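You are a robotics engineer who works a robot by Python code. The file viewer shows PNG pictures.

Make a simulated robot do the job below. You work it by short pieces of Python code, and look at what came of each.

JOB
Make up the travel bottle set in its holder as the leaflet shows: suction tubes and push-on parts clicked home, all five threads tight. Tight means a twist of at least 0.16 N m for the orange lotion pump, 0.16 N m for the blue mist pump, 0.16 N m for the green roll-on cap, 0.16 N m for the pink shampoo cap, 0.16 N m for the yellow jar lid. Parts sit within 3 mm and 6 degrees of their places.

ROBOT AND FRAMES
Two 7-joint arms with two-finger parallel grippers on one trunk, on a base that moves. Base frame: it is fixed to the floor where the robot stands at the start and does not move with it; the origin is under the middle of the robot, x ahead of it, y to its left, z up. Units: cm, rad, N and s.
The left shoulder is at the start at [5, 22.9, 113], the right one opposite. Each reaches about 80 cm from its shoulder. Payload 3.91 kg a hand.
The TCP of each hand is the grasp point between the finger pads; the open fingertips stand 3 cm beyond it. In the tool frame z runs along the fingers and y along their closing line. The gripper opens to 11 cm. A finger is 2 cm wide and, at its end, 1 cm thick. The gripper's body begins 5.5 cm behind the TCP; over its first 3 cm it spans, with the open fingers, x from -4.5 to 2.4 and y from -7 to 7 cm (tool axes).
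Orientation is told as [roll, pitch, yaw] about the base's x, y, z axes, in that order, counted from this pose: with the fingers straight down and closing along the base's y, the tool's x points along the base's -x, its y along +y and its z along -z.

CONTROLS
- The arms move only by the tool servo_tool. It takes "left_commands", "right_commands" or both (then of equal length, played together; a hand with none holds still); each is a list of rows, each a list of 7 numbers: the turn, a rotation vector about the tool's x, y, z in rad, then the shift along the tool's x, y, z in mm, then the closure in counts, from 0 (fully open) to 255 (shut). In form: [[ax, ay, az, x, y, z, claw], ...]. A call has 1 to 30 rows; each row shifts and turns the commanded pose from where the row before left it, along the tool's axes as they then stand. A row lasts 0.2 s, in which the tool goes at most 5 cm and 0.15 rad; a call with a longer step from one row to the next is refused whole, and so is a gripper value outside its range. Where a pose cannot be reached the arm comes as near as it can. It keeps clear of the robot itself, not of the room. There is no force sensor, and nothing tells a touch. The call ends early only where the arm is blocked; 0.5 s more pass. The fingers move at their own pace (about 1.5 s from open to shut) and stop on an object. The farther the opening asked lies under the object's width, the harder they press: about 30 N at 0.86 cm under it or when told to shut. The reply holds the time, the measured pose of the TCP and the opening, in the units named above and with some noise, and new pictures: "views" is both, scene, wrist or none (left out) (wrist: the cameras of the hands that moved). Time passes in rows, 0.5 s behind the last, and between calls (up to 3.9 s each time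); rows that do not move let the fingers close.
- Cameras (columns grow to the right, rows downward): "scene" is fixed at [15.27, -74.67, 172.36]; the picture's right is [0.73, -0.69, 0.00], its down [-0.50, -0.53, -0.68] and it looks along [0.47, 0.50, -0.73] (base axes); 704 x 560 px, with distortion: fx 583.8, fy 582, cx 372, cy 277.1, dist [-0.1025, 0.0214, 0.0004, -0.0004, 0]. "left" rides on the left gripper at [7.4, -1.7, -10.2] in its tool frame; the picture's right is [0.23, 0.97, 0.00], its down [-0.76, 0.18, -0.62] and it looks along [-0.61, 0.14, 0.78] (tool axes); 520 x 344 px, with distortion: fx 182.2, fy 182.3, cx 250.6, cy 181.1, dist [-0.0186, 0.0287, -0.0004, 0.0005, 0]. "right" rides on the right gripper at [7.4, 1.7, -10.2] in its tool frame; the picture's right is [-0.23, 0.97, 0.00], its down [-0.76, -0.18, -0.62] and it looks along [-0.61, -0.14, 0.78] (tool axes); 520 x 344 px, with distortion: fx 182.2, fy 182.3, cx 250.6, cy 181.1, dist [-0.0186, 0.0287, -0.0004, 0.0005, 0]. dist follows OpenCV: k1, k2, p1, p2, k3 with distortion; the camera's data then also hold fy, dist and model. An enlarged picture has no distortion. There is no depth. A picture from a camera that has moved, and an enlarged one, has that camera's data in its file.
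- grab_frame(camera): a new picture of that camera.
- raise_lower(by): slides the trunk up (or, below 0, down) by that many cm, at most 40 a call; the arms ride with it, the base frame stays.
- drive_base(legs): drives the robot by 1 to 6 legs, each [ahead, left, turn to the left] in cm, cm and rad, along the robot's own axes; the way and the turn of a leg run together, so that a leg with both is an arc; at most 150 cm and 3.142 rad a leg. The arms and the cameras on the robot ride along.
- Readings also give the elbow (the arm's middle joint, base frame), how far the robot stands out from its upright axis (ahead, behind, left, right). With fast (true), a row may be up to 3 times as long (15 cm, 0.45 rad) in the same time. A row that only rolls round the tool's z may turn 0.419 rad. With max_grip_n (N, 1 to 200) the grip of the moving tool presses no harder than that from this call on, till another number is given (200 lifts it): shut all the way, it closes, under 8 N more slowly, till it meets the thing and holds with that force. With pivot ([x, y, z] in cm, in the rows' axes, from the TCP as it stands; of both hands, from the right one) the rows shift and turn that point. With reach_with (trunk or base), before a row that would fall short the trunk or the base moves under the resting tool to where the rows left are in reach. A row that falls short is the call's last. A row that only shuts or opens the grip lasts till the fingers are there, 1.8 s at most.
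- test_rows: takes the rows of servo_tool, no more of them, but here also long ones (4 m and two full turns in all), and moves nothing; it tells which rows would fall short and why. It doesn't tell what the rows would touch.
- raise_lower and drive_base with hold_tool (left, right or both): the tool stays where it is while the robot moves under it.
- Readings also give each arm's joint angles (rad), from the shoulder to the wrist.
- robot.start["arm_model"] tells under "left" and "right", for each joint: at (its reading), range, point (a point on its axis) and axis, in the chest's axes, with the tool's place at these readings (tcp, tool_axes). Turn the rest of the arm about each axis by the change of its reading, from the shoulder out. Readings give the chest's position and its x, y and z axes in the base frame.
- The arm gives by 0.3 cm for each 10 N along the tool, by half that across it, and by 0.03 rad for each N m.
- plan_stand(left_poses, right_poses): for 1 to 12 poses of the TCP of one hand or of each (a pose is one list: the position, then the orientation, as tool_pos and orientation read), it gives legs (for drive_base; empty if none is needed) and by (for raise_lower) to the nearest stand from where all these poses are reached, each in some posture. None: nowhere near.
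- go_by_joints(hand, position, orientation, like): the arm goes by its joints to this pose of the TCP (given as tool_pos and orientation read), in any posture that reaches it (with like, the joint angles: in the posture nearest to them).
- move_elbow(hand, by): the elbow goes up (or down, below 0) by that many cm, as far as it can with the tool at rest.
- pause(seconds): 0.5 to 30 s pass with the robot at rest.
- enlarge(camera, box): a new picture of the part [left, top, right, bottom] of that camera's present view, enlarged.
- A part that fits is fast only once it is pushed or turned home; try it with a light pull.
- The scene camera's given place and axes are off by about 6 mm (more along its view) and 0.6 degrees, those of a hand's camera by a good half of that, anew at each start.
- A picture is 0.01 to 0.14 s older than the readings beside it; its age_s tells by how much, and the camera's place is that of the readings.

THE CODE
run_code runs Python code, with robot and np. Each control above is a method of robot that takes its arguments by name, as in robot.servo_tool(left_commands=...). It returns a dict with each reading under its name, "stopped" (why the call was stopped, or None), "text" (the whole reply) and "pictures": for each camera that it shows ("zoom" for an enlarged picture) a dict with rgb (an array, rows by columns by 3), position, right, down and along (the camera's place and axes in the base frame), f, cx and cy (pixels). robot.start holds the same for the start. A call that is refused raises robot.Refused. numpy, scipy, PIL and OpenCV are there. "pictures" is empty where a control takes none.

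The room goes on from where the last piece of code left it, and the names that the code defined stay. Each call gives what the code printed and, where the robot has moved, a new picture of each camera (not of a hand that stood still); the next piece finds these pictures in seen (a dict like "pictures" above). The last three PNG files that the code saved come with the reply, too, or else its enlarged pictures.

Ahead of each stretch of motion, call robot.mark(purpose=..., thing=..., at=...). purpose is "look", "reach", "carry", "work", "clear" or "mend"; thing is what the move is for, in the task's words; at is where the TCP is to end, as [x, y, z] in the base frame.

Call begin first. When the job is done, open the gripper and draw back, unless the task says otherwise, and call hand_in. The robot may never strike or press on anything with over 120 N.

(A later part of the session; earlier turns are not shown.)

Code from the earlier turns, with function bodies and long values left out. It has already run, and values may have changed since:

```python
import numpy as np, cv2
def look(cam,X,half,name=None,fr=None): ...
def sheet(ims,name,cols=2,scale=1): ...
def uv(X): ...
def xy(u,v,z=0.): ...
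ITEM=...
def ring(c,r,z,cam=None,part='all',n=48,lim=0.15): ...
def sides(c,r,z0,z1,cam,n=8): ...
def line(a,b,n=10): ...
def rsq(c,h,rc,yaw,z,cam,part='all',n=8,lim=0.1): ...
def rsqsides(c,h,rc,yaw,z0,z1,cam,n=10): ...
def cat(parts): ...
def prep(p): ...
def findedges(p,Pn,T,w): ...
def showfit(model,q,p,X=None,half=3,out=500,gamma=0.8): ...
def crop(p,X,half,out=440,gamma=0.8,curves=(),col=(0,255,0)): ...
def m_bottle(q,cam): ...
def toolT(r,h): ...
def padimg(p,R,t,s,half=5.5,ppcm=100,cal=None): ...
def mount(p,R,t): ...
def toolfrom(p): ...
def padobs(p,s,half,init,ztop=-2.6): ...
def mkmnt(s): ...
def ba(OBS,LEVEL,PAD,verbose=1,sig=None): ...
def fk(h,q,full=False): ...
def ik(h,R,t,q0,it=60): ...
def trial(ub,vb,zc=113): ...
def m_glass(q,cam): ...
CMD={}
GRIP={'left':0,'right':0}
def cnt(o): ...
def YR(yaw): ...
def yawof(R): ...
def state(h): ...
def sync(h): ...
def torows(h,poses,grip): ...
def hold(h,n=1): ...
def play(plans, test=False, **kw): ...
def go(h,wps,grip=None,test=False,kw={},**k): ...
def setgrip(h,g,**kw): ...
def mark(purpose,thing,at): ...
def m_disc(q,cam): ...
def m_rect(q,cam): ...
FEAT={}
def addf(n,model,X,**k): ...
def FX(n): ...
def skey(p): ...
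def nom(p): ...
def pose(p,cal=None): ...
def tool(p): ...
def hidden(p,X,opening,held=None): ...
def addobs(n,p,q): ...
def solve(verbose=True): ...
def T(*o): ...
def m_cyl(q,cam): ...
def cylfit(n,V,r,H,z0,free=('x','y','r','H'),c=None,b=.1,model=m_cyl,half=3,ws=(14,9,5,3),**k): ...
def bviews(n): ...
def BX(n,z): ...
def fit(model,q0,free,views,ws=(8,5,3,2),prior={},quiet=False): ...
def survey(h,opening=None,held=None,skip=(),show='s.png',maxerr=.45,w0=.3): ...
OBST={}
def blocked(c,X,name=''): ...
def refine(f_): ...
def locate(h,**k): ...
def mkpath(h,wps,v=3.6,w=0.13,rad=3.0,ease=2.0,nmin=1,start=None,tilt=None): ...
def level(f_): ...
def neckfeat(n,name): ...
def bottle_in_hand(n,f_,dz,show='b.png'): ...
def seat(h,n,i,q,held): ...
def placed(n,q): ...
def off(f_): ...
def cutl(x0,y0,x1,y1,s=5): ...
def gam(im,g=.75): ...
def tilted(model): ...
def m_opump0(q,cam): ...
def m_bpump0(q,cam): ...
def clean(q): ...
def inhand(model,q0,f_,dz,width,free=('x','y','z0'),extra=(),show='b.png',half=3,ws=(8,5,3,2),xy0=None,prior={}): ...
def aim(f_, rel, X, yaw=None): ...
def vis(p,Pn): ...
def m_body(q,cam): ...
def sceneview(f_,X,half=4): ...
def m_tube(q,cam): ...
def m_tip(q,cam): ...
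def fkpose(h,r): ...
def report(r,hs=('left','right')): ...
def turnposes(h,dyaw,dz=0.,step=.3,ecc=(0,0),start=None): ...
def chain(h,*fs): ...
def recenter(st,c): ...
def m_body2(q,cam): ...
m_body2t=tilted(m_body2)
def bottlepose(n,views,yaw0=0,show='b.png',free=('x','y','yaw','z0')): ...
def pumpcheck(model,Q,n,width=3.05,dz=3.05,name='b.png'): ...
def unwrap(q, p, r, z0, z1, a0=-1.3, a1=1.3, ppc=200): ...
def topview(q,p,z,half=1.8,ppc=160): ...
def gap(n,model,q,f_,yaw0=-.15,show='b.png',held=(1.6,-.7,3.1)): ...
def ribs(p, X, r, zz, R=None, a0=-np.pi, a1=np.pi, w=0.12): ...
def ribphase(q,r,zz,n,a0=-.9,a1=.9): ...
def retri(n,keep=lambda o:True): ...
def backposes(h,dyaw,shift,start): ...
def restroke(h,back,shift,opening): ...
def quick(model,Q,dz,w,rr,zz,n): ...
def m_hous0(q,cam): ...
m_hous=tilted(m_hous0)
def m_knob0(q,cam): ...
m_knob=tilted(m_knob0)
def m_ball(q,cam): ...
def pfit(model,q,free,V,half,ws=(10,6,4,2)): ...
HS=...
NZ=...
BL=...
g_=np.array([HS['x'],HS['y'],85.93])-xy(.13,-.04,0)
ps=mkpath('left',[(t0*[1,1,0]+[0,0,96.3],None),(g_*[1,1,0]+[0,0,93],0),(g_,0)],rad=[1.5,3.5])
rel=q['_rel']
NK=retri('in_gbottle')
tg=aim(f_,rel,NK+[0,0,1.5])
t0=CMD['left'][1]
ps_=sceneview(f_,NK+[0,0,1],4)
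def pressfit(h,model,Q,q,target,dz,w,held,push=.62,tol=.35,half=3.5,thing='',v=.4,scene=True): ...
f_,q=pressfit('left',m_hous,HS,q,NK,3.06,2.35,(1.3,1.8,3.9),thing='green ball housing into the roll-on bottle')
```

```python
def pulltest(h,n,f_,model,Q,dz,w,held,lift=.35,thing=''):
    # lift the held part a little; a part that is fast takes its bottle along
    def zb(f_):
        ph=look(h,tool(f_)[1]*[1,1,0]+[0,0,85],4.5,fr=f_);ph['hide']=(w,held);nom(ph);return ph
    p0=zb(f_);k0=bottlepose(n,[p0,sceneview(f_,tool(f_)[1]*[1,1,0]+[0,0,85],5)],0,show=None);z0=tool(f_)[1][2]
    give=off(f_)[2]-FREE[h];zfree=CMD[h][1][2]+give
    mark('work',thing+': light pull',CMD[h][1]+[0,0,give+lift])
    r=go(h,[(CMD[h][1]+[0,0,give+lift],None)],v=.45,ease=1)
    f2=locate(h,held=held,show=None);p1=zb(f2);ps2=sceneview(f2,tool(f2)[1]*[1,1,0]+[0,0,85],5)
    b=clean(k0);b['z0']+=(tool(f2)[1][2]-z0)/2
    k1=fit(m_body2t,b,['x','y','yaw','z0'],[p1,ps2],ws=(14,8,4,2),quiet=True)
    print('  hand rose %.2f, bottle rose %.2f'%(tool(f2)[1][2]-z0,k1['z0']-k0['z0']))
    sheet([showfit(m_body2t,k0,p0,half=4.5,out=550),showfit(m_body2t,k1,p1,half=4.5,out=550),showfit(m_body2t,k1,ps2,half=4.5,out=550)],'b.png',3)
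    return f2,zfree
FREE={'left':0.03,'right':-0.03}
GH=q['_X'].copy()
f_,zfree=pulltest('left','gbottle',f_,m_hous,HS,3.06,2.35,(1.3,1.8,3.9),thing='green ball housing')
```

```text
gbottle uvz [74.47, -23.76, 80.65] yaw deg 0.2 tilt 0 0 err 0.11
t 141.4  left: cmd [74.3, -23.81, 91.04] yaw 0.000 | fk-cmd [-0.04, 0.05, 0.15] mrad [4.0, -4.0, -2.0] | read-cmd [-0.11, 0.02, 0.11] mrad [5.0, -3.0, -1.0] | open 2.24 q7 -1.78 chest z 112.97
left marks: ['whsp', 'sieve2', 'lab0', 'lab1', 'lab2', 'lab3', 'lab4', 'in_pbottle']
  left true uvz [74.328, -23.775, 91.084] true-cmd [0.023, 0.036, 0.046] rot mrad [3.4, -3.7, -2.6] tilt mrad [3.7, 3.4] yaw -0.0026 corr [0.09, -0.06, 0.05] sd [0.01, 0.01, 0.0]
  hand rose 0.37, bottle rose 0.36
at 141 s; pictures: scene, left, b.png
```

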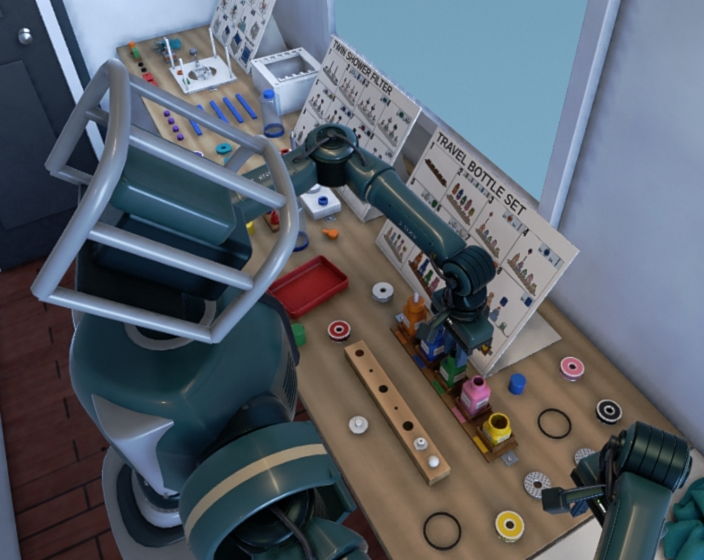

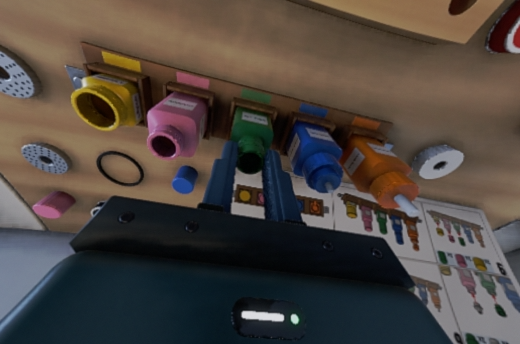

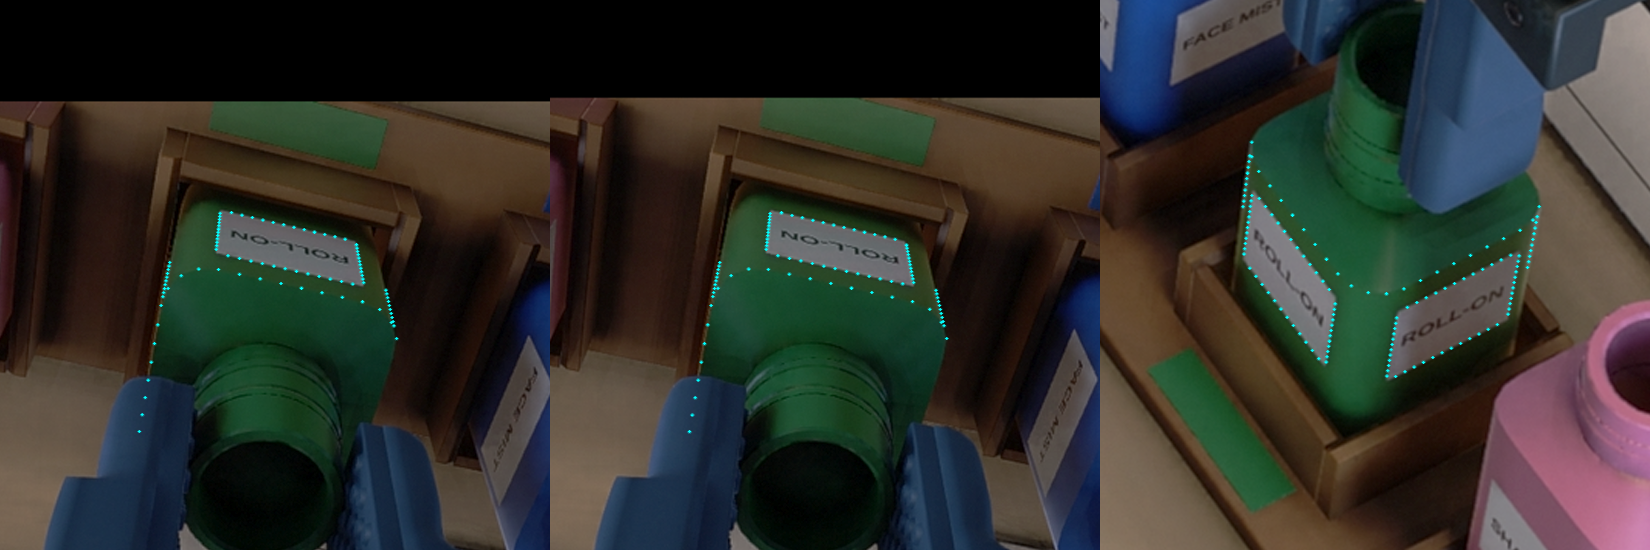

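```python
def setdown(h,zfree,opening,thing):
    t0=CMD[h][1];mark('clear',thing,np.r_[t0[:2],zfree+4])
    ps=mkpath(h,[(np.r_[t0[:2],zfree-.04],None)],v=.3,ease=.5)
    return play({h:(ps+[ps[-1]]*2,[GRIP[h]]*(len(ps)+1)+[cnt(opening)])})
r=setdown('left',zfree,3.3,'green ball housing');t0=CMD['left'][1]
OBST['gbottle']=(*GH[:2],2.0,88)
g_=np.array([NZ['x'],NZ['y'],86.1])-xy(.05,.02,0)
mark('reach','white shampoo nozzle',g_)
ps=mkpath('left',[(t0*[1,1,0]+[0,0,94.3],None),(g_*[1,1,0]+[0,0,93],0),(g_,0)],rad=[1.5,3.5])
r=play({'left':(ps+[ps[-1]]*2,[cnt(3.3)]*4+[cnt(2.3)]*(len(ps)-3)+[255])})
f_=locate('left',held=(1.2,1.8,3.3),show='a.png');FEAT['nozzle']['gone']=True
ps_=sceneview(f_,np.array([NZ['x'],NZ['y'],84]),4)
q=inhand(m_knob,NZ,f_,3.24,1.18,extra=[ps_],half=2.5)
```

```text
t 142.4  left: cmd [74.3, -23.81, 90.65] yaw 0.000 | fk-cmd [-0.03, 0.05, 0.05] mrad [4.0, -4.0, 0.0] | read-cmd [0.04, 0.08, -0.09] mrad [5.0, -3.0, -1.0] | open 3.35 q7 -1.778 chest z 112.98
t 145.3  left: cmd [61.87, -32.84, 86.1] yaw 0.000 | fk-cmd [0.04, 0.13, 0.06] mrad [-2.0, -2.0, 0.0] | read-cmd [-0.04, 0.07, -0.15] mrad [1.0, -2.0, -1.0] | open 1.09 q7 -1.353 chest z 113.11
left marks: ['ysp', 'oring']
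  left true uvz [61.915, -32.765, 86.028] true-cmd [0.041, 0.075, -0.072] rot mrad [-2.6, -3.3, -0.8] tilt mrad [3.3, -2.6] yaw -0.0008 corr [-0.06, -0.08, 0.06] sd [0.03, 0.04, 0.04]
{'x': 51.784, 'y': -47.062, 'z0': 82.982, '_err': 0.613, '_n': 82.0}
  part uvz [61.811, -32.8, 82.982] in tool [0.114, -0.027, 3.045]
at 145 s; pictures: scene, left, a.png, b.png
```

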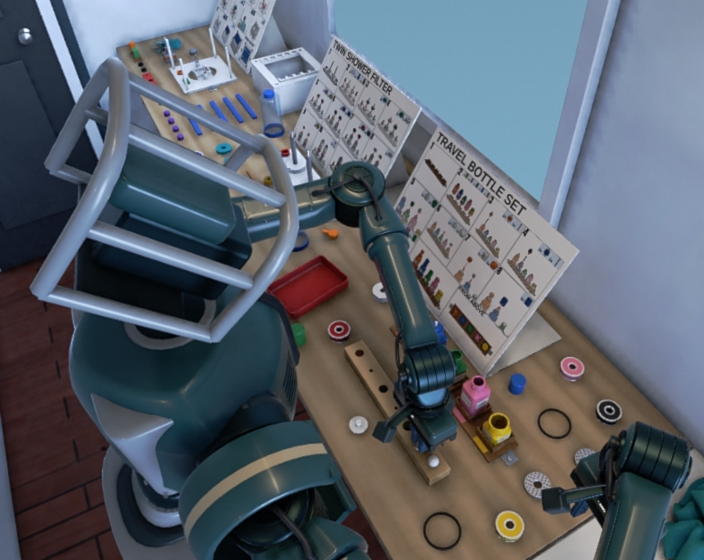

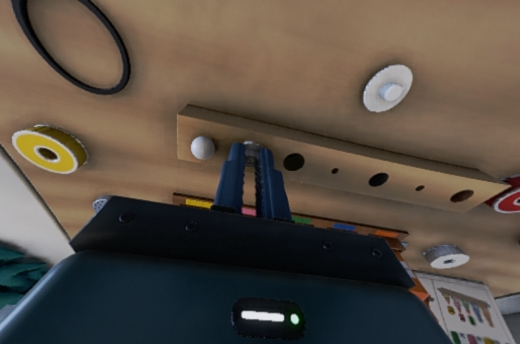

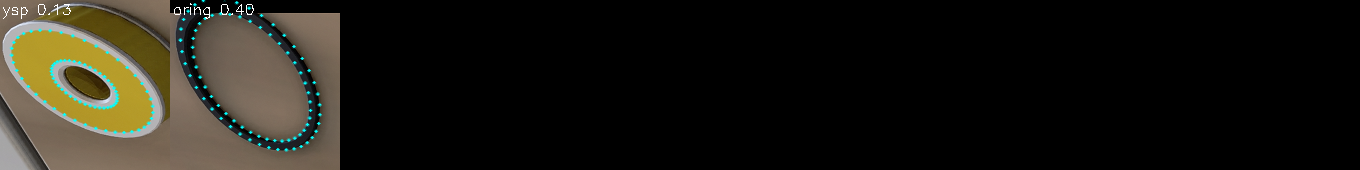

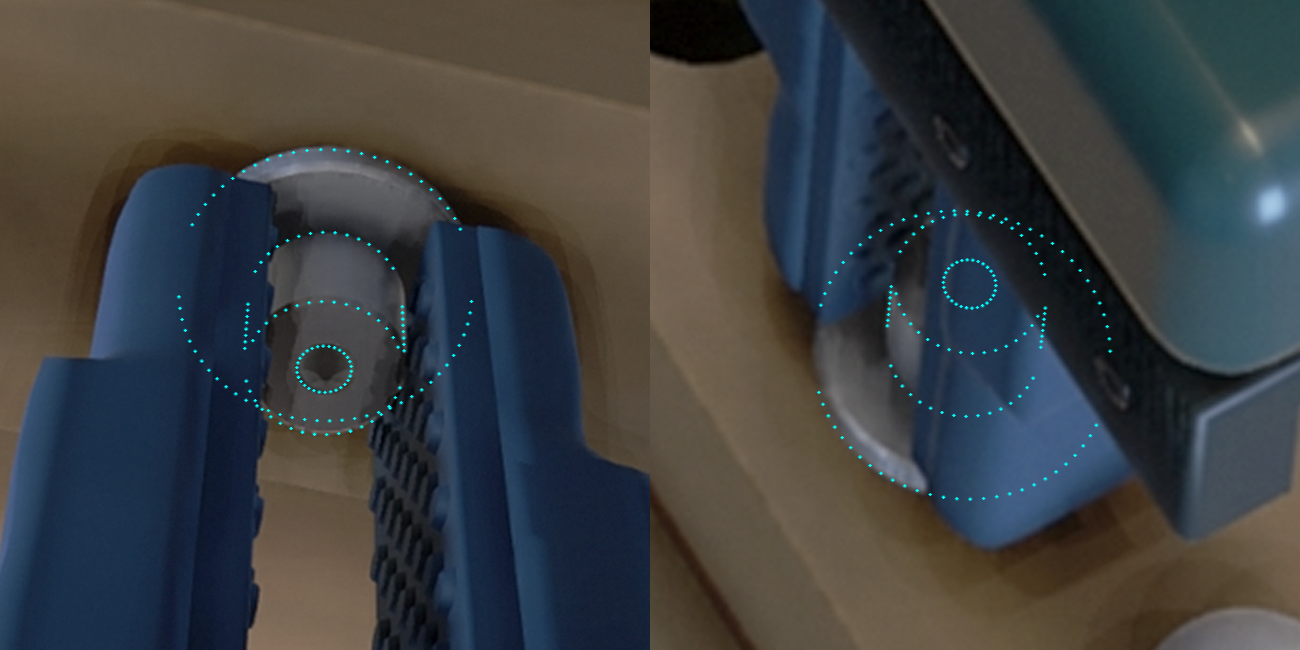

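```python
q=inhand(m_knob,NZ,f_,tool(f_)[1][2]-82.86,1.18,free=('x','y'),half=2.5,show='c.png')
rel=q['_rel'];NK=retri('in_pbottle')+[0,0,.1]
tg=aim(f_,rel,NK+[0,0,1.4]);t0=CMD['left'][1]
mark('carry','white shampoo nozzle',tg-[0,0,1.4])
r=go('left',[(np.r_[t0[:2],tg[2]+1.5],None),(tg+[0,0,1.5],None),(tg,None)],rad=[3,1.2],v=3)
f_=locate('left',held=(1.2,1.8,3.9),show='a.png',skip=['in_pbottle','in_yjar'])
ps_=sceneview(f_,NK+[0,0,1],4)
q=inhand(m_knob,NZ,f_,rel[2],1.18,free=('x','y'),half=3.2,show=None);print('neck',uv(NK))
sheet([showfit(m_knob,q,p,half=3.2,out=650) for p in(q['_p'],ps_)],'b.png',2)
```

```text
{'x': 51.856, 'y': -47.055, '_err': 0.481, '_n': 57.0}
  part uvz [61.879, -32.774, 82.86] in tool [0.046, -0.001, 3.168]
in_pbottle [74.487, -30.403, 89.159] [0.005, 0.006, 0.005, 0.002, 0.003, 0.001, 0.002, 0.002, 0.006, 0.004, 0.005]
t 147.7  left: cmd [74.48, -30.47, 93.9] yaw 0.000 | fk-cmd [-0.07, 0.17, 0.14] mrad [0.0, -1.0, -1.0] | read-cmd [-0.25, 0.15, 0.12] mrad [1.0, -2.0, -1.0] | open 1.09 q7 -1.784 chest z 112.91
left marks: ['whsp', 'sieve1', 'sieve2', 'lab0', 'lab1', 'lab2', 'lab3', 'lab4']
  left true uvz [74.47, -30.35, 93.916] true-cmd [-0.01, 0.119, 0.017] rot mrad [-0.1, -1.6, -0.8] tilt mrad [1.6, -0.1] yaw -0.0008 corr [-0.0, -0.05, 0.12] sd [0.02, 0.01, 0.01]
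{'x': 64.595, 'y': -47.796, '_err': 0.735, '_n': 62.0}
  part uvz [74.406, -30.343, 90.748] in tool [0.069, 0.007, 3.168]
neck [ 74.49 -30.4   89.26]
at 148 s; pictures: scene, left, c.png, a.png, b.png
```

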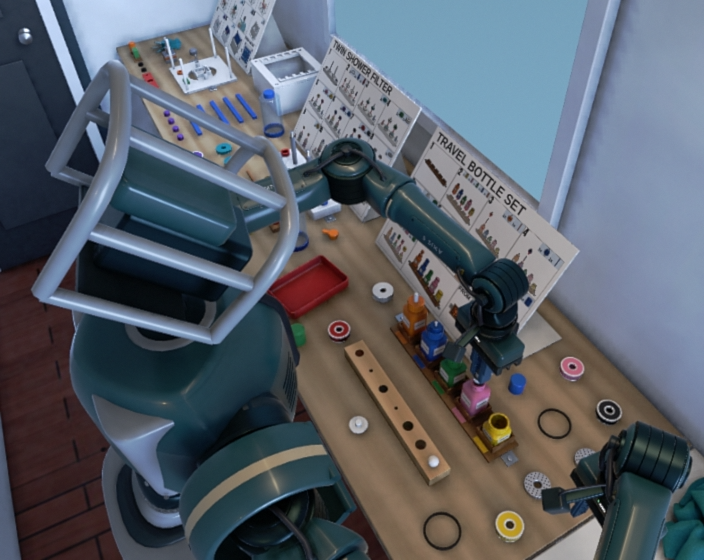

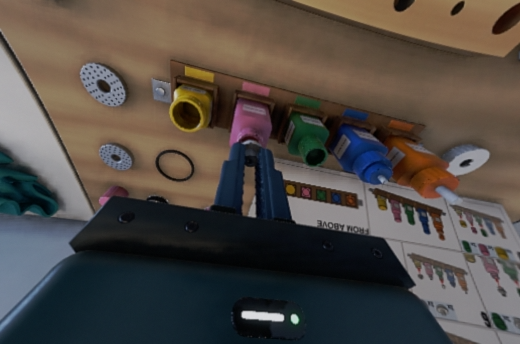

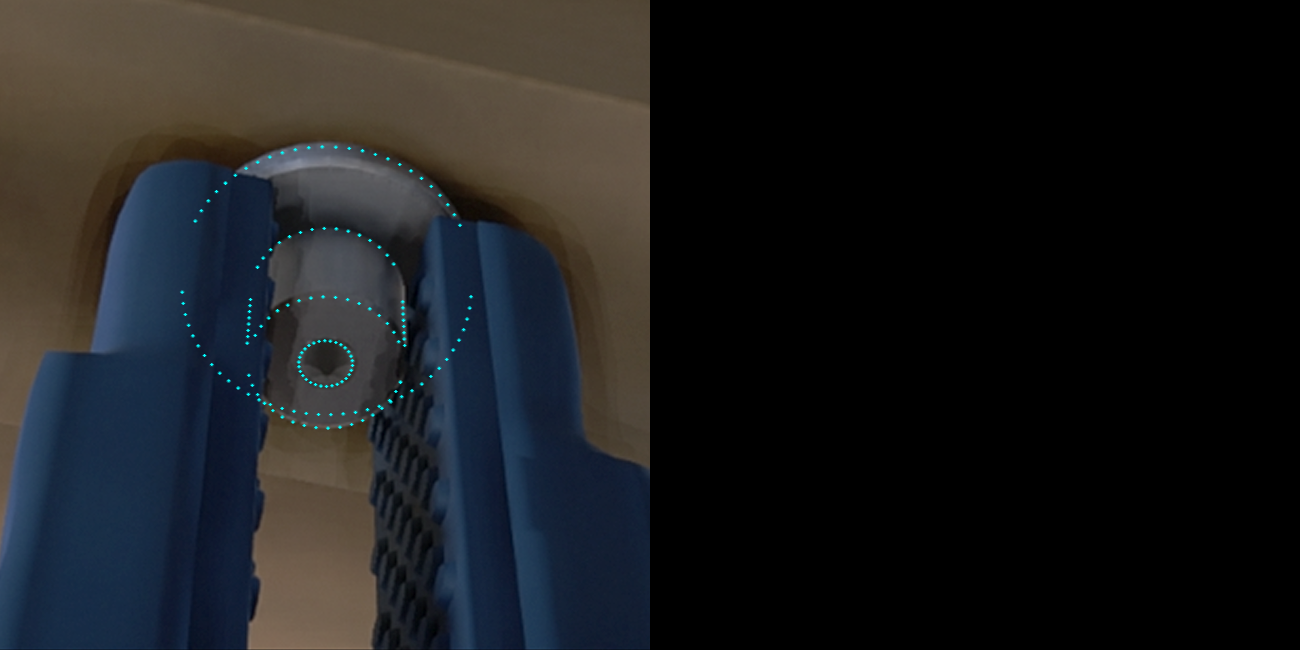

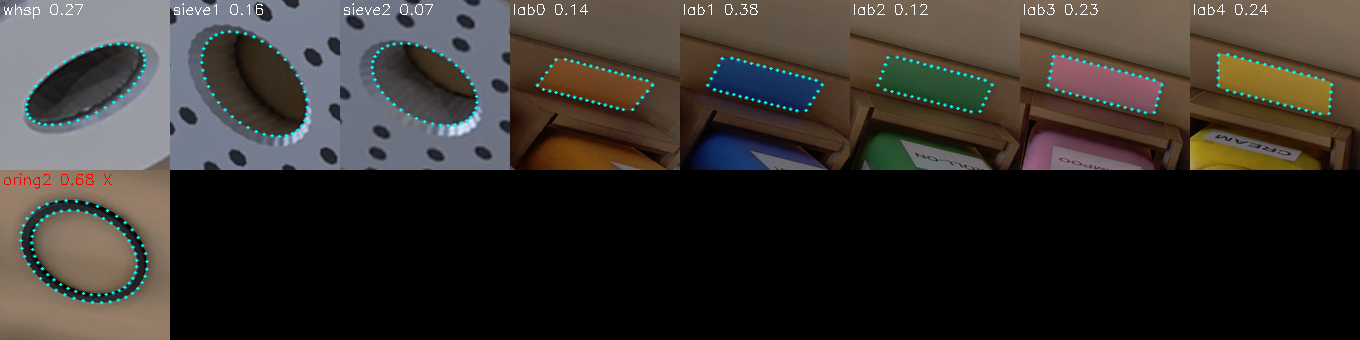

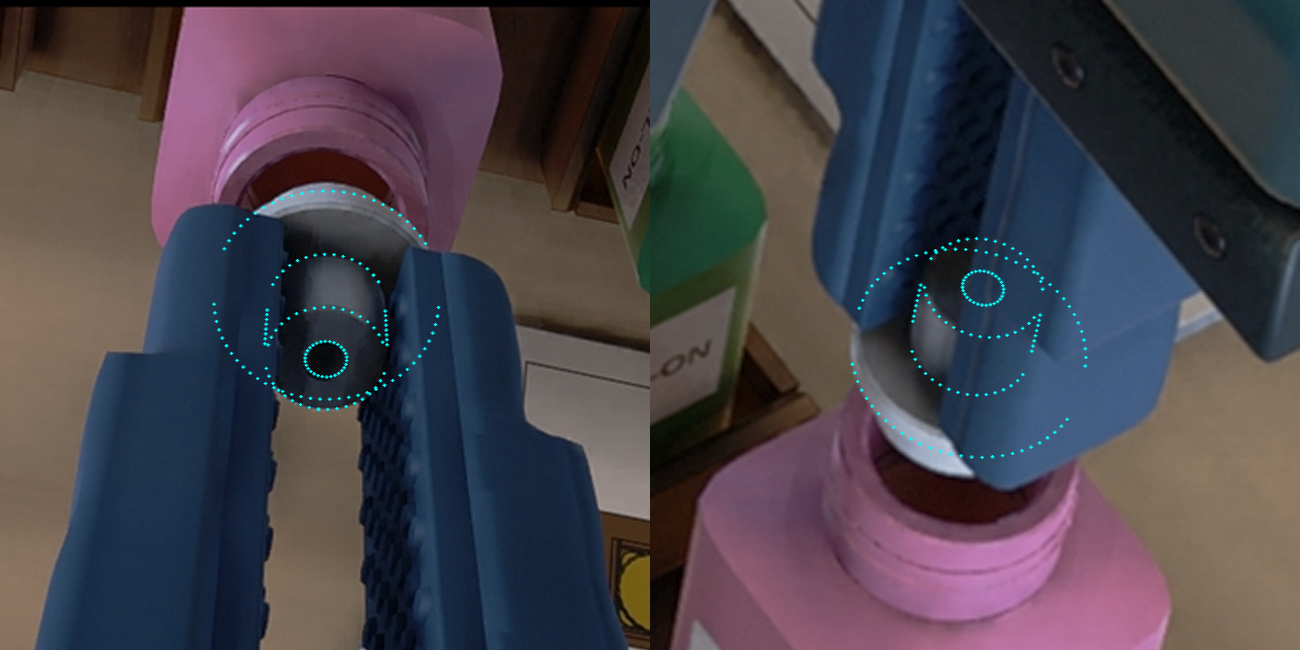

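```python
FEAT['in_pbottle']['gone']=True
def pressfit(h,model,Q,q,target,dz,w,held,push=.62,tol=.35,half=3.2,thing='',v=.4,free=('x','y')):
    e=np.array(target)-q['_X'];t0=CMD[h][1]
    mark('work',thing,t0+e)
    r=go(h,[(t0+[e[0],e[1],-.2],None),(t0+e,None)],v=v,rad=.1,ease=1)
    f_=locate(h,held=held,show=None);q=inhand(model,Q,f_,dz,w,show=None,free=free)
    short=q['z0']-target[2];print('  short of home',round(short,3))
    if short<tol:
        r=go(h,[(CMD[h][1]-[0,0,push],None)],v=.3,ease=1)
        f_=locate(h,held=held,show=None)
    q=inhand(model,Q,f_,dz,w,show=None,half=half,free=free);print('  short of home',round(q['z0']-target[2],3))
    sheet([showfit(model,q,p,half=half,out=650) for p in(q['_p'],sceneview(f_,np.array(target)+[0,0,1]))],'b.png',2)
    return f_,q
FEAT['in_yjar']['gone']=True
f_,q=pressfit('left',m_knob,NZ,q,NK,rel[2],1.18,(1.2,1.8,3.9),thing='white nozzle into the shampoo bottle')
```

```text
t 148.9  left: cmd [74.56, -30.53, 92.41] yaw 0.000 | fk-cmd [-0.0, 0.1, 0.28] mrad [-1.0, -2.0, -0.0] | read-cmd [0.1, 0.1, 0.24] mrad [-1.0, -2.0, -1.0] | open 1.09 q7 -1.787 chest z 112.91
left marks: ['whsp', 'sieve1', 'sieve2', 'lab0', 'lab1', 'lab2', 'lab3', 'lab4']
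  left true uvz [74.605, -30.46, 92.565] true-cmd [0.044, 0.069, 0.154] rot mrad [-1.0, -3.0, -1.3] tilt mrad [3.0, -1.0] yaw -0.0013 corr [-0.07, 0.02, -0.02] sd [0.01, 0.01, 0.01]
{'x': 64.703, 'y': -47.96, '_err': 0.799, '_n': 64.0}
  part uvz [74.551, -30.475, 89.397] in tool [0.064, -0.012, 3.168]
  short of home 0.138
t 149.9  left: cmd [74.56, -30.53, 91.79] yaw 0.000 | fk-cmd [-0.14, 0.06, 0.73] mrad [1.0, -3.0, 2.0] | read-cmd [-0.1, 0.04, 0.72] mrad [1.0, -3.0, -1.0] | open 1.09 q7 -1.785 chest z 112.87
left marks: ['whsp', 'sieve1', 'sieve2', 'lab0', 'lab1', 'lab2', 'lab3', 'lab4']
  left true uvz [74.54, -30.499, 92.444] true-cmd [-0.021, 0.03, 0.654] rot mrad [-0.1, -4.2, -0.8] tilt mrad [4.2, -0.1] yaw -0.0008 corr [0.06, -0.04, 0.11] sd [0.01, 0.01, 0.01]
{'x': 64.63, 'y': -47.97, '_err': 0.501, '_n': 65.0}
  part uvz [74.482, -30.503, 89.276] in tool [0.07, -0.004, 3.168]
  short of home 0.017
at 150 s; pictures: scene, left, b.png
```

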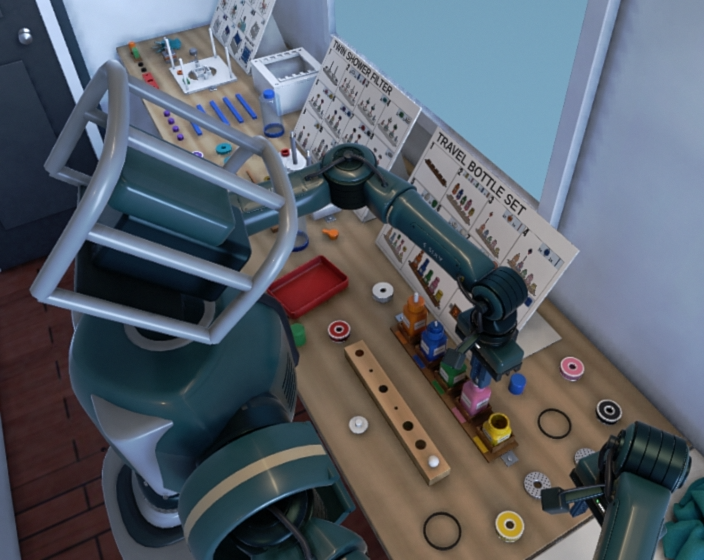

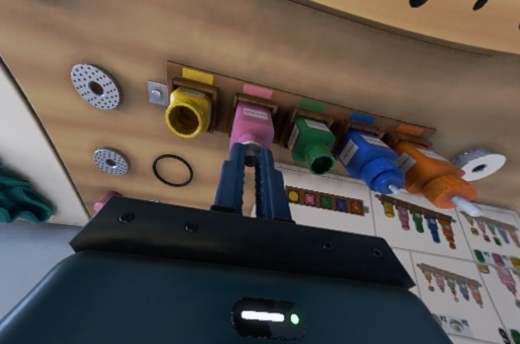

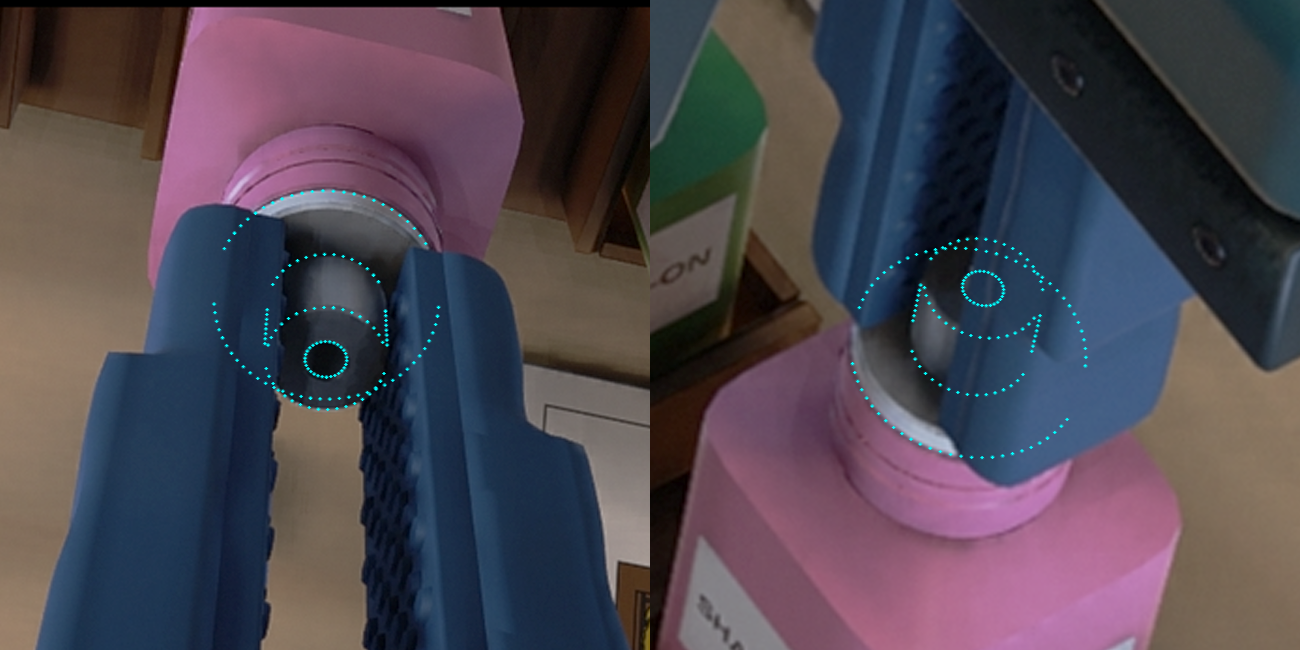

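```python
f_,zfree=pulltest('left','pbottle',f_,m_knob,NZ,3.17,1.18,(1.2,1.8,3.9),lift=.3,thing='white shampoo nozzle')
ph=look('left',GH+[0,0,1],2,fr=f_);nom(ph);ps2=sceneview(f_,GH+[0,0,1]);ph['hide']=(1.18,None)
qh=fit(m_hous,dict(HS,x=GH[0],y=GH[1],z0=GH[2]),['x','y','z0'],[ph,ps2],ws=(6,4,2));GH=np.array([qh['x'],qh['y'],qh['z0']]);print(uv(GH))
sheet([showfit(m_hous,qh,p,half=2.2,out=500) for p in(ph,ps2)],'c.png',2)
```

```text
pbottle uvz [74.49, -30.48, 80.67] yaw deg 0.1 tilt 0 0 err 0.24
t 151.0  left: cmd [74.56, -30.53, 92.71] yaw 0.000 | fk-cmd [-0.19, 0.07, 0.01] mrad [1.0, -0.0, -0.0] | read-cmd [-0.08, 0.08, 0.08] mrad [1.0, -2.0, -1.0] | open 1.09 q7 -1.785 chest z 112.79
left marks: ['whsp', 'sieve1', 'sieve2', 'lab0', 'lab1', 'lab2', 'lab3', 'lab4']
  left true uvz [74.557, -30.491, 92.737] true-cmd [-0.004, 0.037, 0.023] rot mrad [-0.7, -2.6, -1.2] tilt mrad [2.6, -0.7] yaw -0.0012 corr [0.02, -0.09, 0.09] sd [0.01, 0.01, 0.01]
  hand rose 0.29, bottle rose 0.24
{'x': 66.229, 'y': -41.466, 'z0': 87.716, '_err': 0.245, '_n': 176.0}
[ 74.42 -23.81  87.72]
at 151 s; pictures: scene, left, b.png, c.png
```

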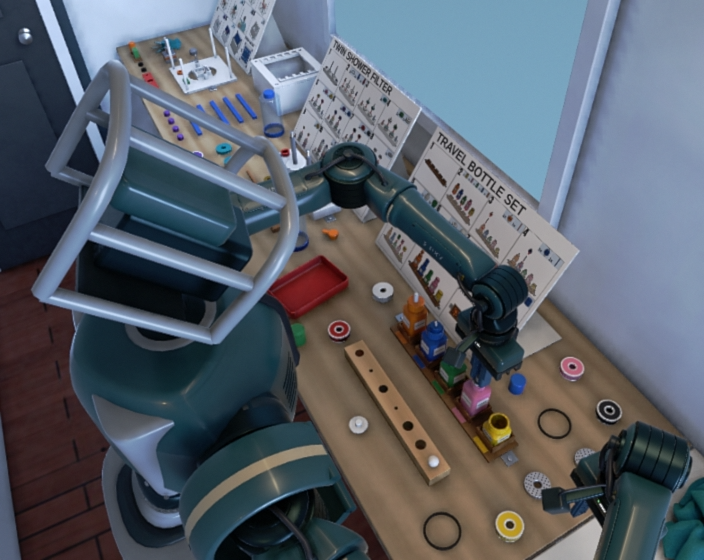

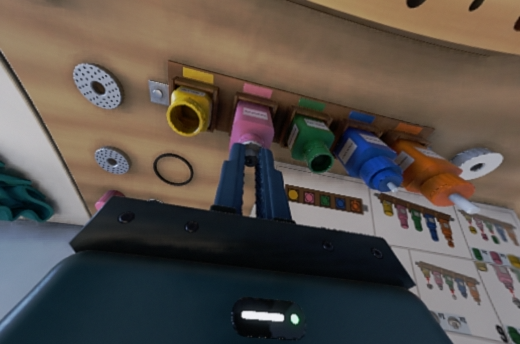

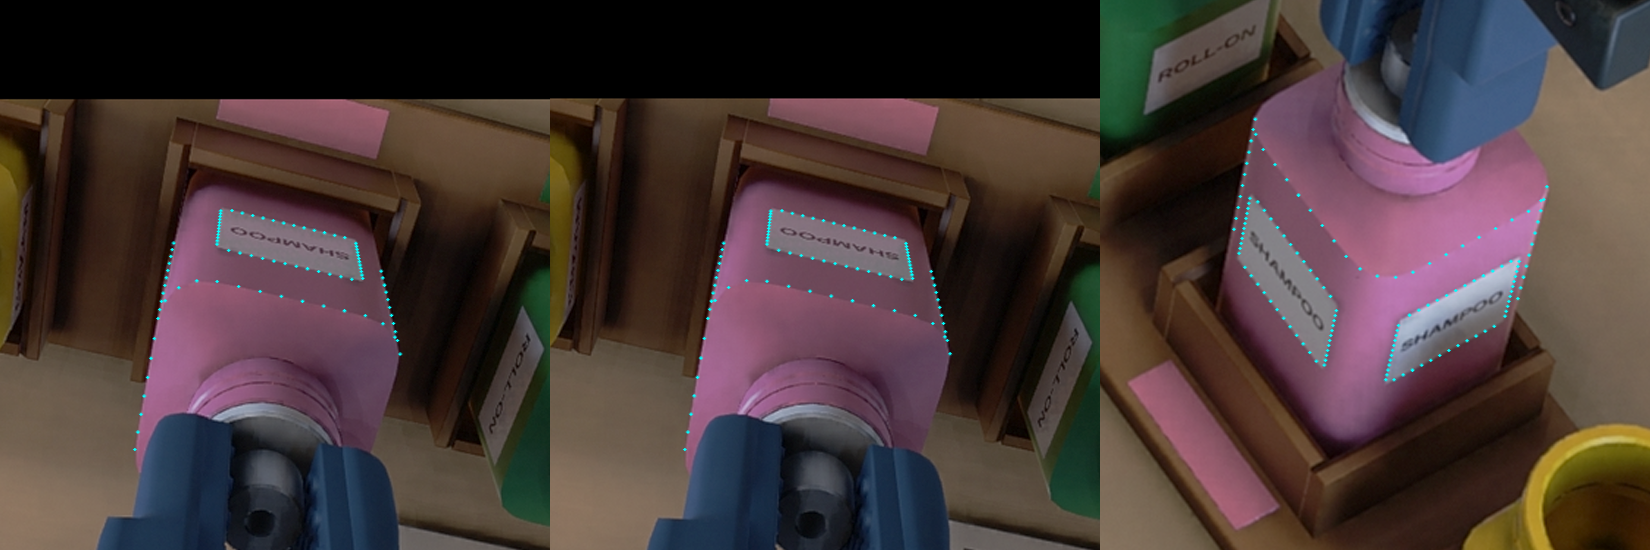

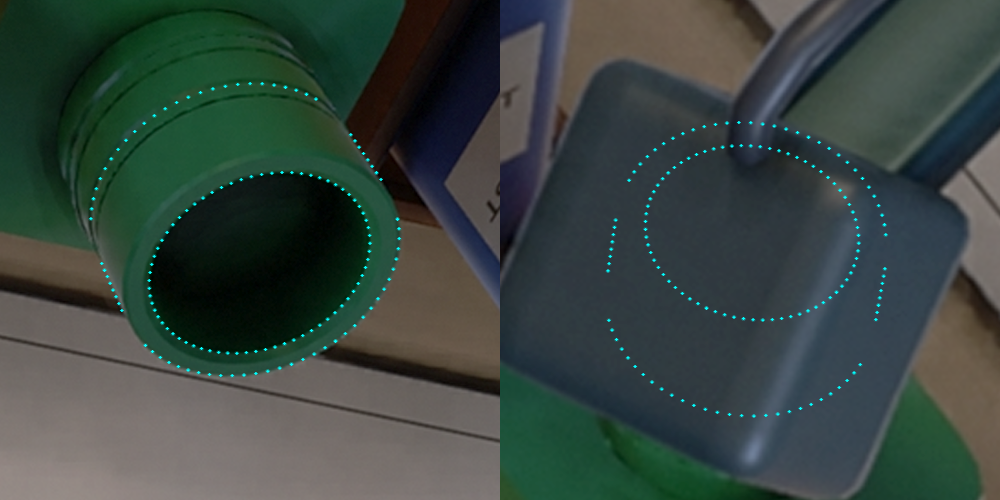

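```python
r=setdown('left',zfree,2.6,'white shampoo nozzle');t0=CMD['left'][1]
g_=np.array([BL['x'],BL['y'],85.96])-xy(.03,.06,-.03)
mark('reach','roller ball',g_)
ps=mkpath('left',[(t0*[1,1,0]+[0,0,95.3],None),(g_*[1,1,0]+[0,0,93],0),(g_,0)],rad=[1.2,3.5])
play({'left':(ps,cnt(2.8))},test=True)
r=play({'left':(ps+[ps[-1]]*2,[cnt(2.9)]*(len(ps)+1)+[255])},max_grip_n=16)
f_=locate('left',held=(1.0,1.5,3.4),show='a.png')
q=inhand(m_ball,BL,f_,tool(f_)[1][2]-BL['z0'],1.8,free=('x','y'),half=2.5)
ps2=look('scene',GH+[0,0,1],4);nom(ps2)
qh=fit(m_hous,dict(HS,x=GH[0],y=GH[1],z0=GH[2]),['x','y','z0'],[ph,ps2],ws=(6,4,2));GH=np.array([qh['x'],qh['y'],qh['z0']]);print(uv(GH))
sheet([showfit(m_hous,qh,p,half=2.2,out=500) for p in(ph,ps2)],'c.png',2)
```

```text
t 152.1  left: cmd [74.56, -30.53, 92.37] yaw 0.000 | fk-cmd [-0.17, 0.05, 0.06] mrad [-1.0, -1.0, 0.0] | read-cmd [-0.19, 0.05, 0.11] mrad [1.0, -2.0, -1.0] | open 2.58 q7 -1.784 chest z 112.79
9 rows: every row is in reach
t 155.4  left: cmd [61.89, -36.68, 85.99] yaw 0.000 | fk-cmd [-0.06, 0.14, 0.06] mrad [-2.0, -1.0, 0.0] | read-cmd [-0.19, 0.15, 0.13] mrad [-1.0, -2.0, -1.0] | open 1.65 q7 -1.382 chest z 112.93
left marks: ['ysp']
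  left true uvz [61.846, -36.578, 86.071] true-cmd [-0.047, 0.1, 0.081] rot mrad [0.0, -2.2, -2.0] tilt mrad [2.2, 0.0] yaw -0.0020 corr [-0.08, -0.06, -0.01] sd [0.05, 0.07, 0.07]
{'x': 50.989, 'y': -50.735, '_err': 0.349, '_n': 33.0}
  part uvz [61.949, -36.555, 83.49] in tool [-0.097, 0.023, 2.581]
{'x': 66.233, 'y': -41.462, 'z0': 87.711, '_err': 0.263, '_n': 249.0}
[ 74.43 -23.8   87.71]
at 155 s; pictures: scene, left, a.png, b.png, c.png
```

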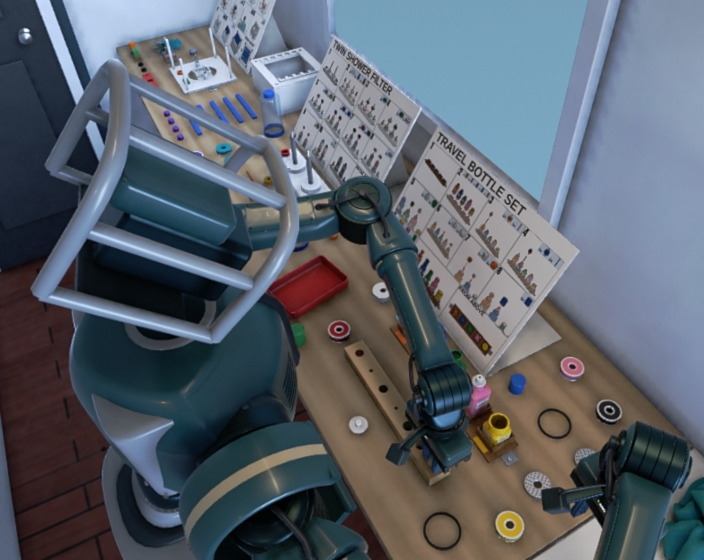

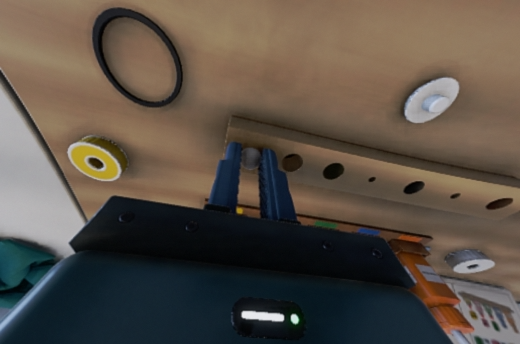

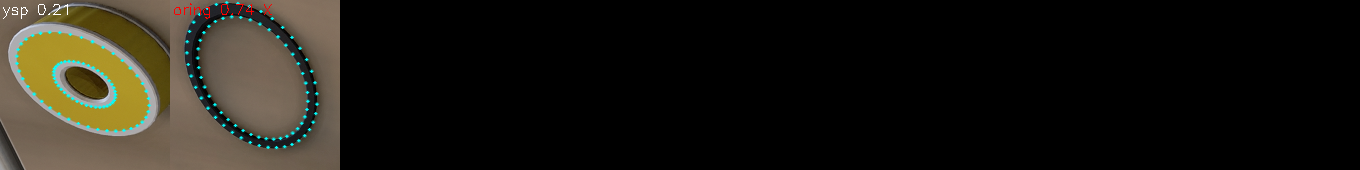

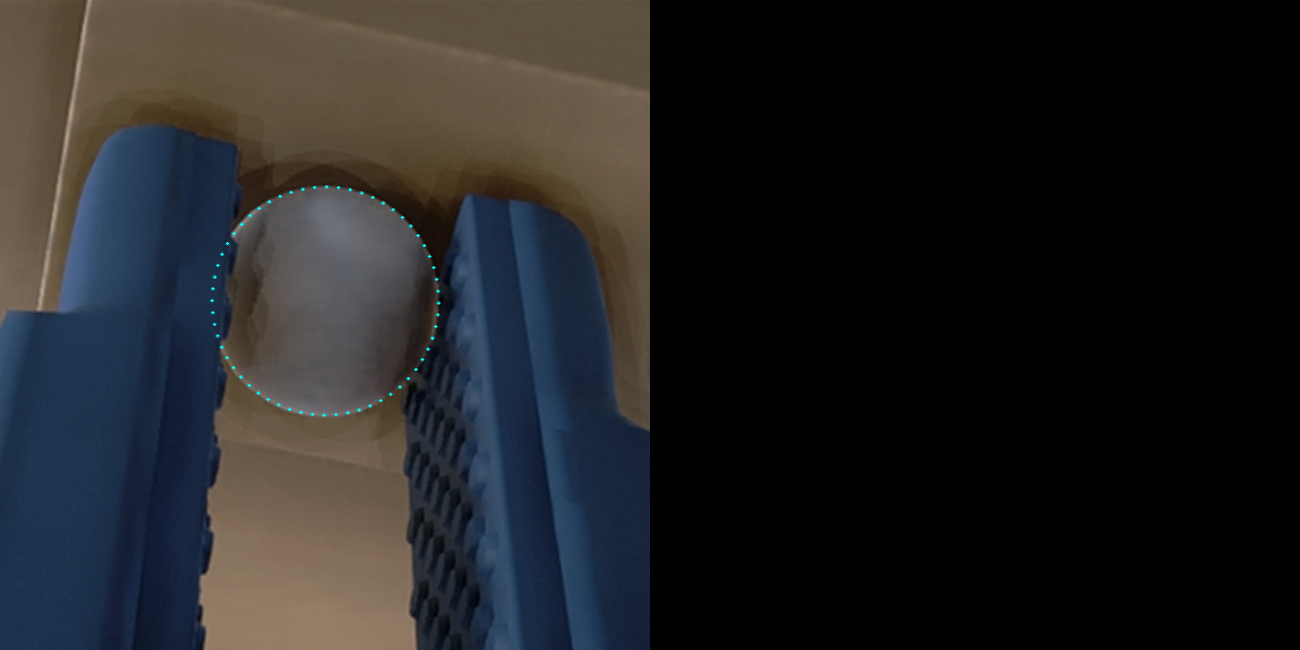

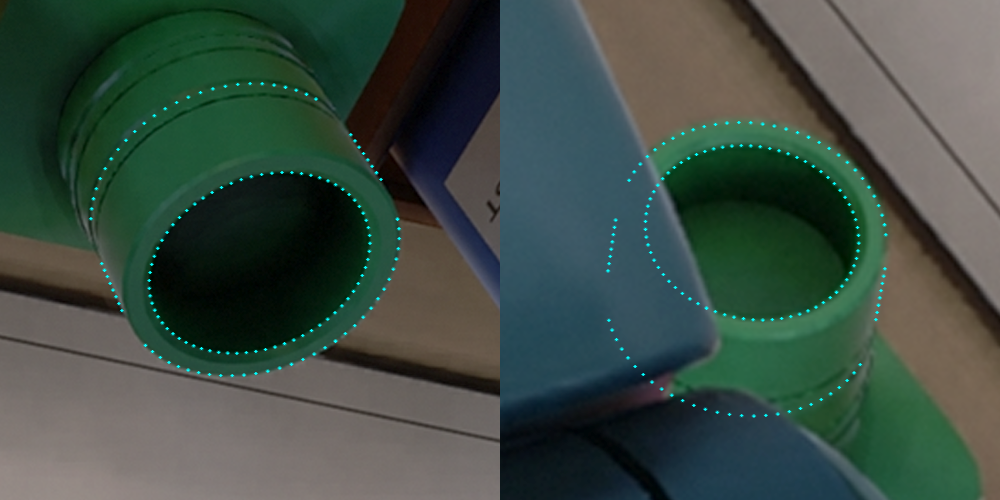

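```python
rel=np.array([-.09,0,2.57]);RIM=GH+[0,0,HS['H']]
tg=aim(f_,rel,RIM+[0,0,1.4])+xy(-.05,.04);t0=CMD['left'][1]
mark('carry','roller ball',tg-[0,0,1.1])
r=go('left',[(np.r_[t0[:2],tg[2]+1.8],None),(tg+[0,0,1.8],None),(tg,None)],rad=[3,1.4],v=3)
f_=locate('left',held=(1.0,1.5,3.5),show=None)
ps_=sceneview(f_,RIM+[0,0,1],4)
q=inhand(m_ball,BL,f_,2.57,1.75,extra=[ps_],half=3);print('rim',uv(RIM))
```

```text
t 158.0  left: cmd [74.33, -23.86, 92.77] yaw 0.000 | fk-cmd [0.03, 0.21, 0.06] mrad [1.0, -3.0, 1.0] | read-cmd [-0.1, 0.16, 0.13] mrad [1.0, -2.0, -1.0] | open 1.65 q7 -1.782 chest z 112.93
left marks: ['whsp', 'sieve1', 'sieve2', 'lab0', 'lab1', 'lab2', 'lab3', 'lab4', 'oring2']
  left true uvz [74.369, -23.751, 92.777] true-cmd [0.041, 0.11, 0.007] rot mrad [-0.6, -1.7, -0.8] tilt mrad [1.7, -0.6] yaw -0.0008 corr [0.01, -0.13, 0.03] sd [0.01, 0.01, 0.01]
{'x': 66.238, 'y': -41.406, 'z0': 90.279, '_err': 0.276, '_n': 48.0}
  part uvz [74.418, -23.746, 90.279] in tool [-0.045, 0.006, 2.498]
rim [ 74.43 -23.8   88.88]
at 158 s; pictures: scene, left, b.png
```

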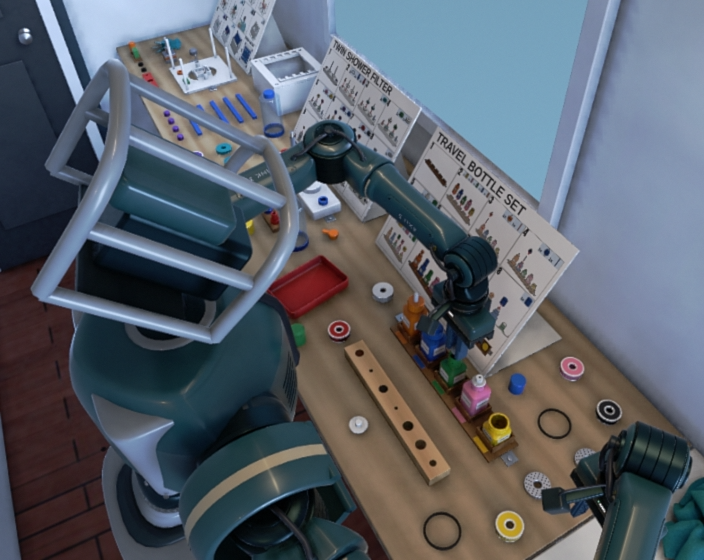

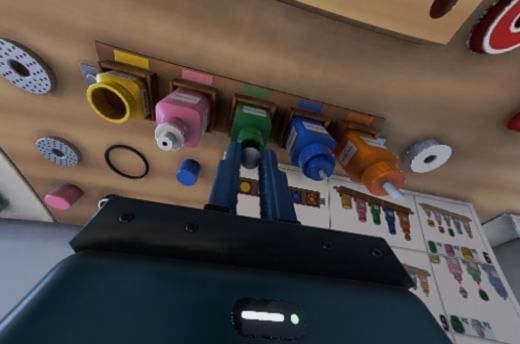

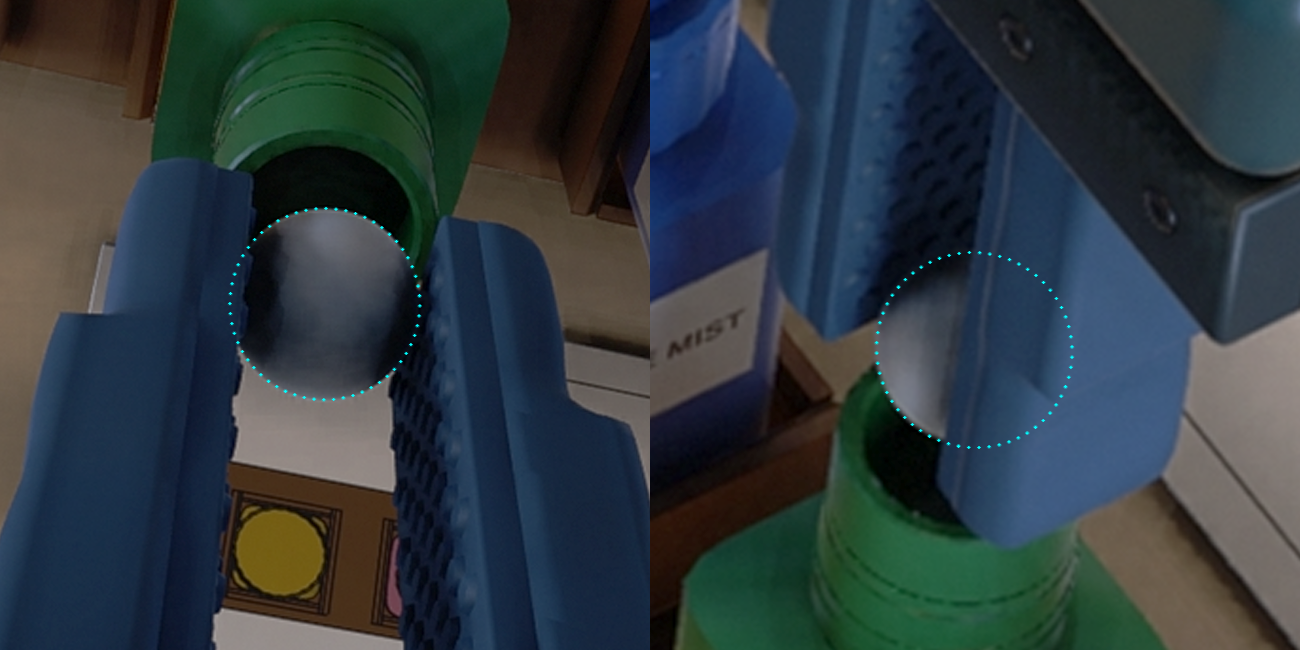

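```python
e=RIM+[0,0,.38]-q['_X'];t0=CMD['left'][1]
r=go('left',[(t0+[e[0],e[1],-.2],None),(t0+e,None)],v=.4,rad=.1,ease=1)
t1=CMD['left'][1]
mark('work','roller ball into its housing',t1+[0,0,.8])
ps,g=chain('left',(None,cnt(2.5)),(lambda s:mkpath('left',[(t1+[0,0,1.75]+xy(.05,0),None)],v=.9,ease=1,start=s),cnt(2.5)))
r=play({'left':(ps,g)})
f_=locate('left',held=None,show=None)
ps_=sceneview(f_,RIM,4);ph=look('left',RIM,2.5,fr=f_);nom(ph);ph['hide']=(2.5,None)
def m_balltop(q,cam):
    Pn,T,m=m_ball(q,cam)[0];return [(Pn,T,Pn[:,2]>RIM[2]+.12)]
qb=fit(m_balltop,dict(BL,x=RIM[0],y=RIM[1],z0=RIM[2]+.15),['z0'],[ph,ps_],ws=(14,8,4,2));print('ball centre above rim',qb['z0']-RIM[2])
sheet([showfit(m_balltop,qb,p,X=RIM,half=2.5,out=650) for p in(ph,ps_)],'b.png',2)
```

```text
t 159.0  left: cmd [74.34, -23.92, 91.75] yaw 0.000 | fk-cmd [-0.0, 0.19, 0.01] mrad [1.0, -0.0, 2.0] | read-cmd [0.08, 0.07, 0.06] mrad [1.0, -2.0, -1.0] | open 1.65 q7 -1.78 chest z 112.93
t 160.4  left: cmd [74.39, -23.92, 93.5] yaw 0.000 | fk-cmd [-0.02, 0.19, -0.01] mrad [-1.0, -0.0, 1.0] | read-cmd [0.03, 0.14, 0.1] mrad [-1.0, -2.0, -1.0] | open 2.46 q7 -1.785 chest z 112.93
left marks: ['whsp', 'sieve1', 'sieve2', 'lab0', 'lab1', 'lab2', 'lab3', 'lab4', 'oring2']
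  left true uvz [74.424, -23.763, 93.489] true-cmd [0.036, 0.153, -0.012] rot mrad [-1.3, -1.3, -1.4] tilt mrad [1.3, -1.3] yaw -0.0014 corr [0.14, -0.1, 0.06] sd [0.01, 0.01, 0.01]
{'z0': 88.794, '_err': 0.716, '_n': 34.0}
ball centre above rim -0.08748805827455897
at 160 s; pictures: scene, left, b.png
```

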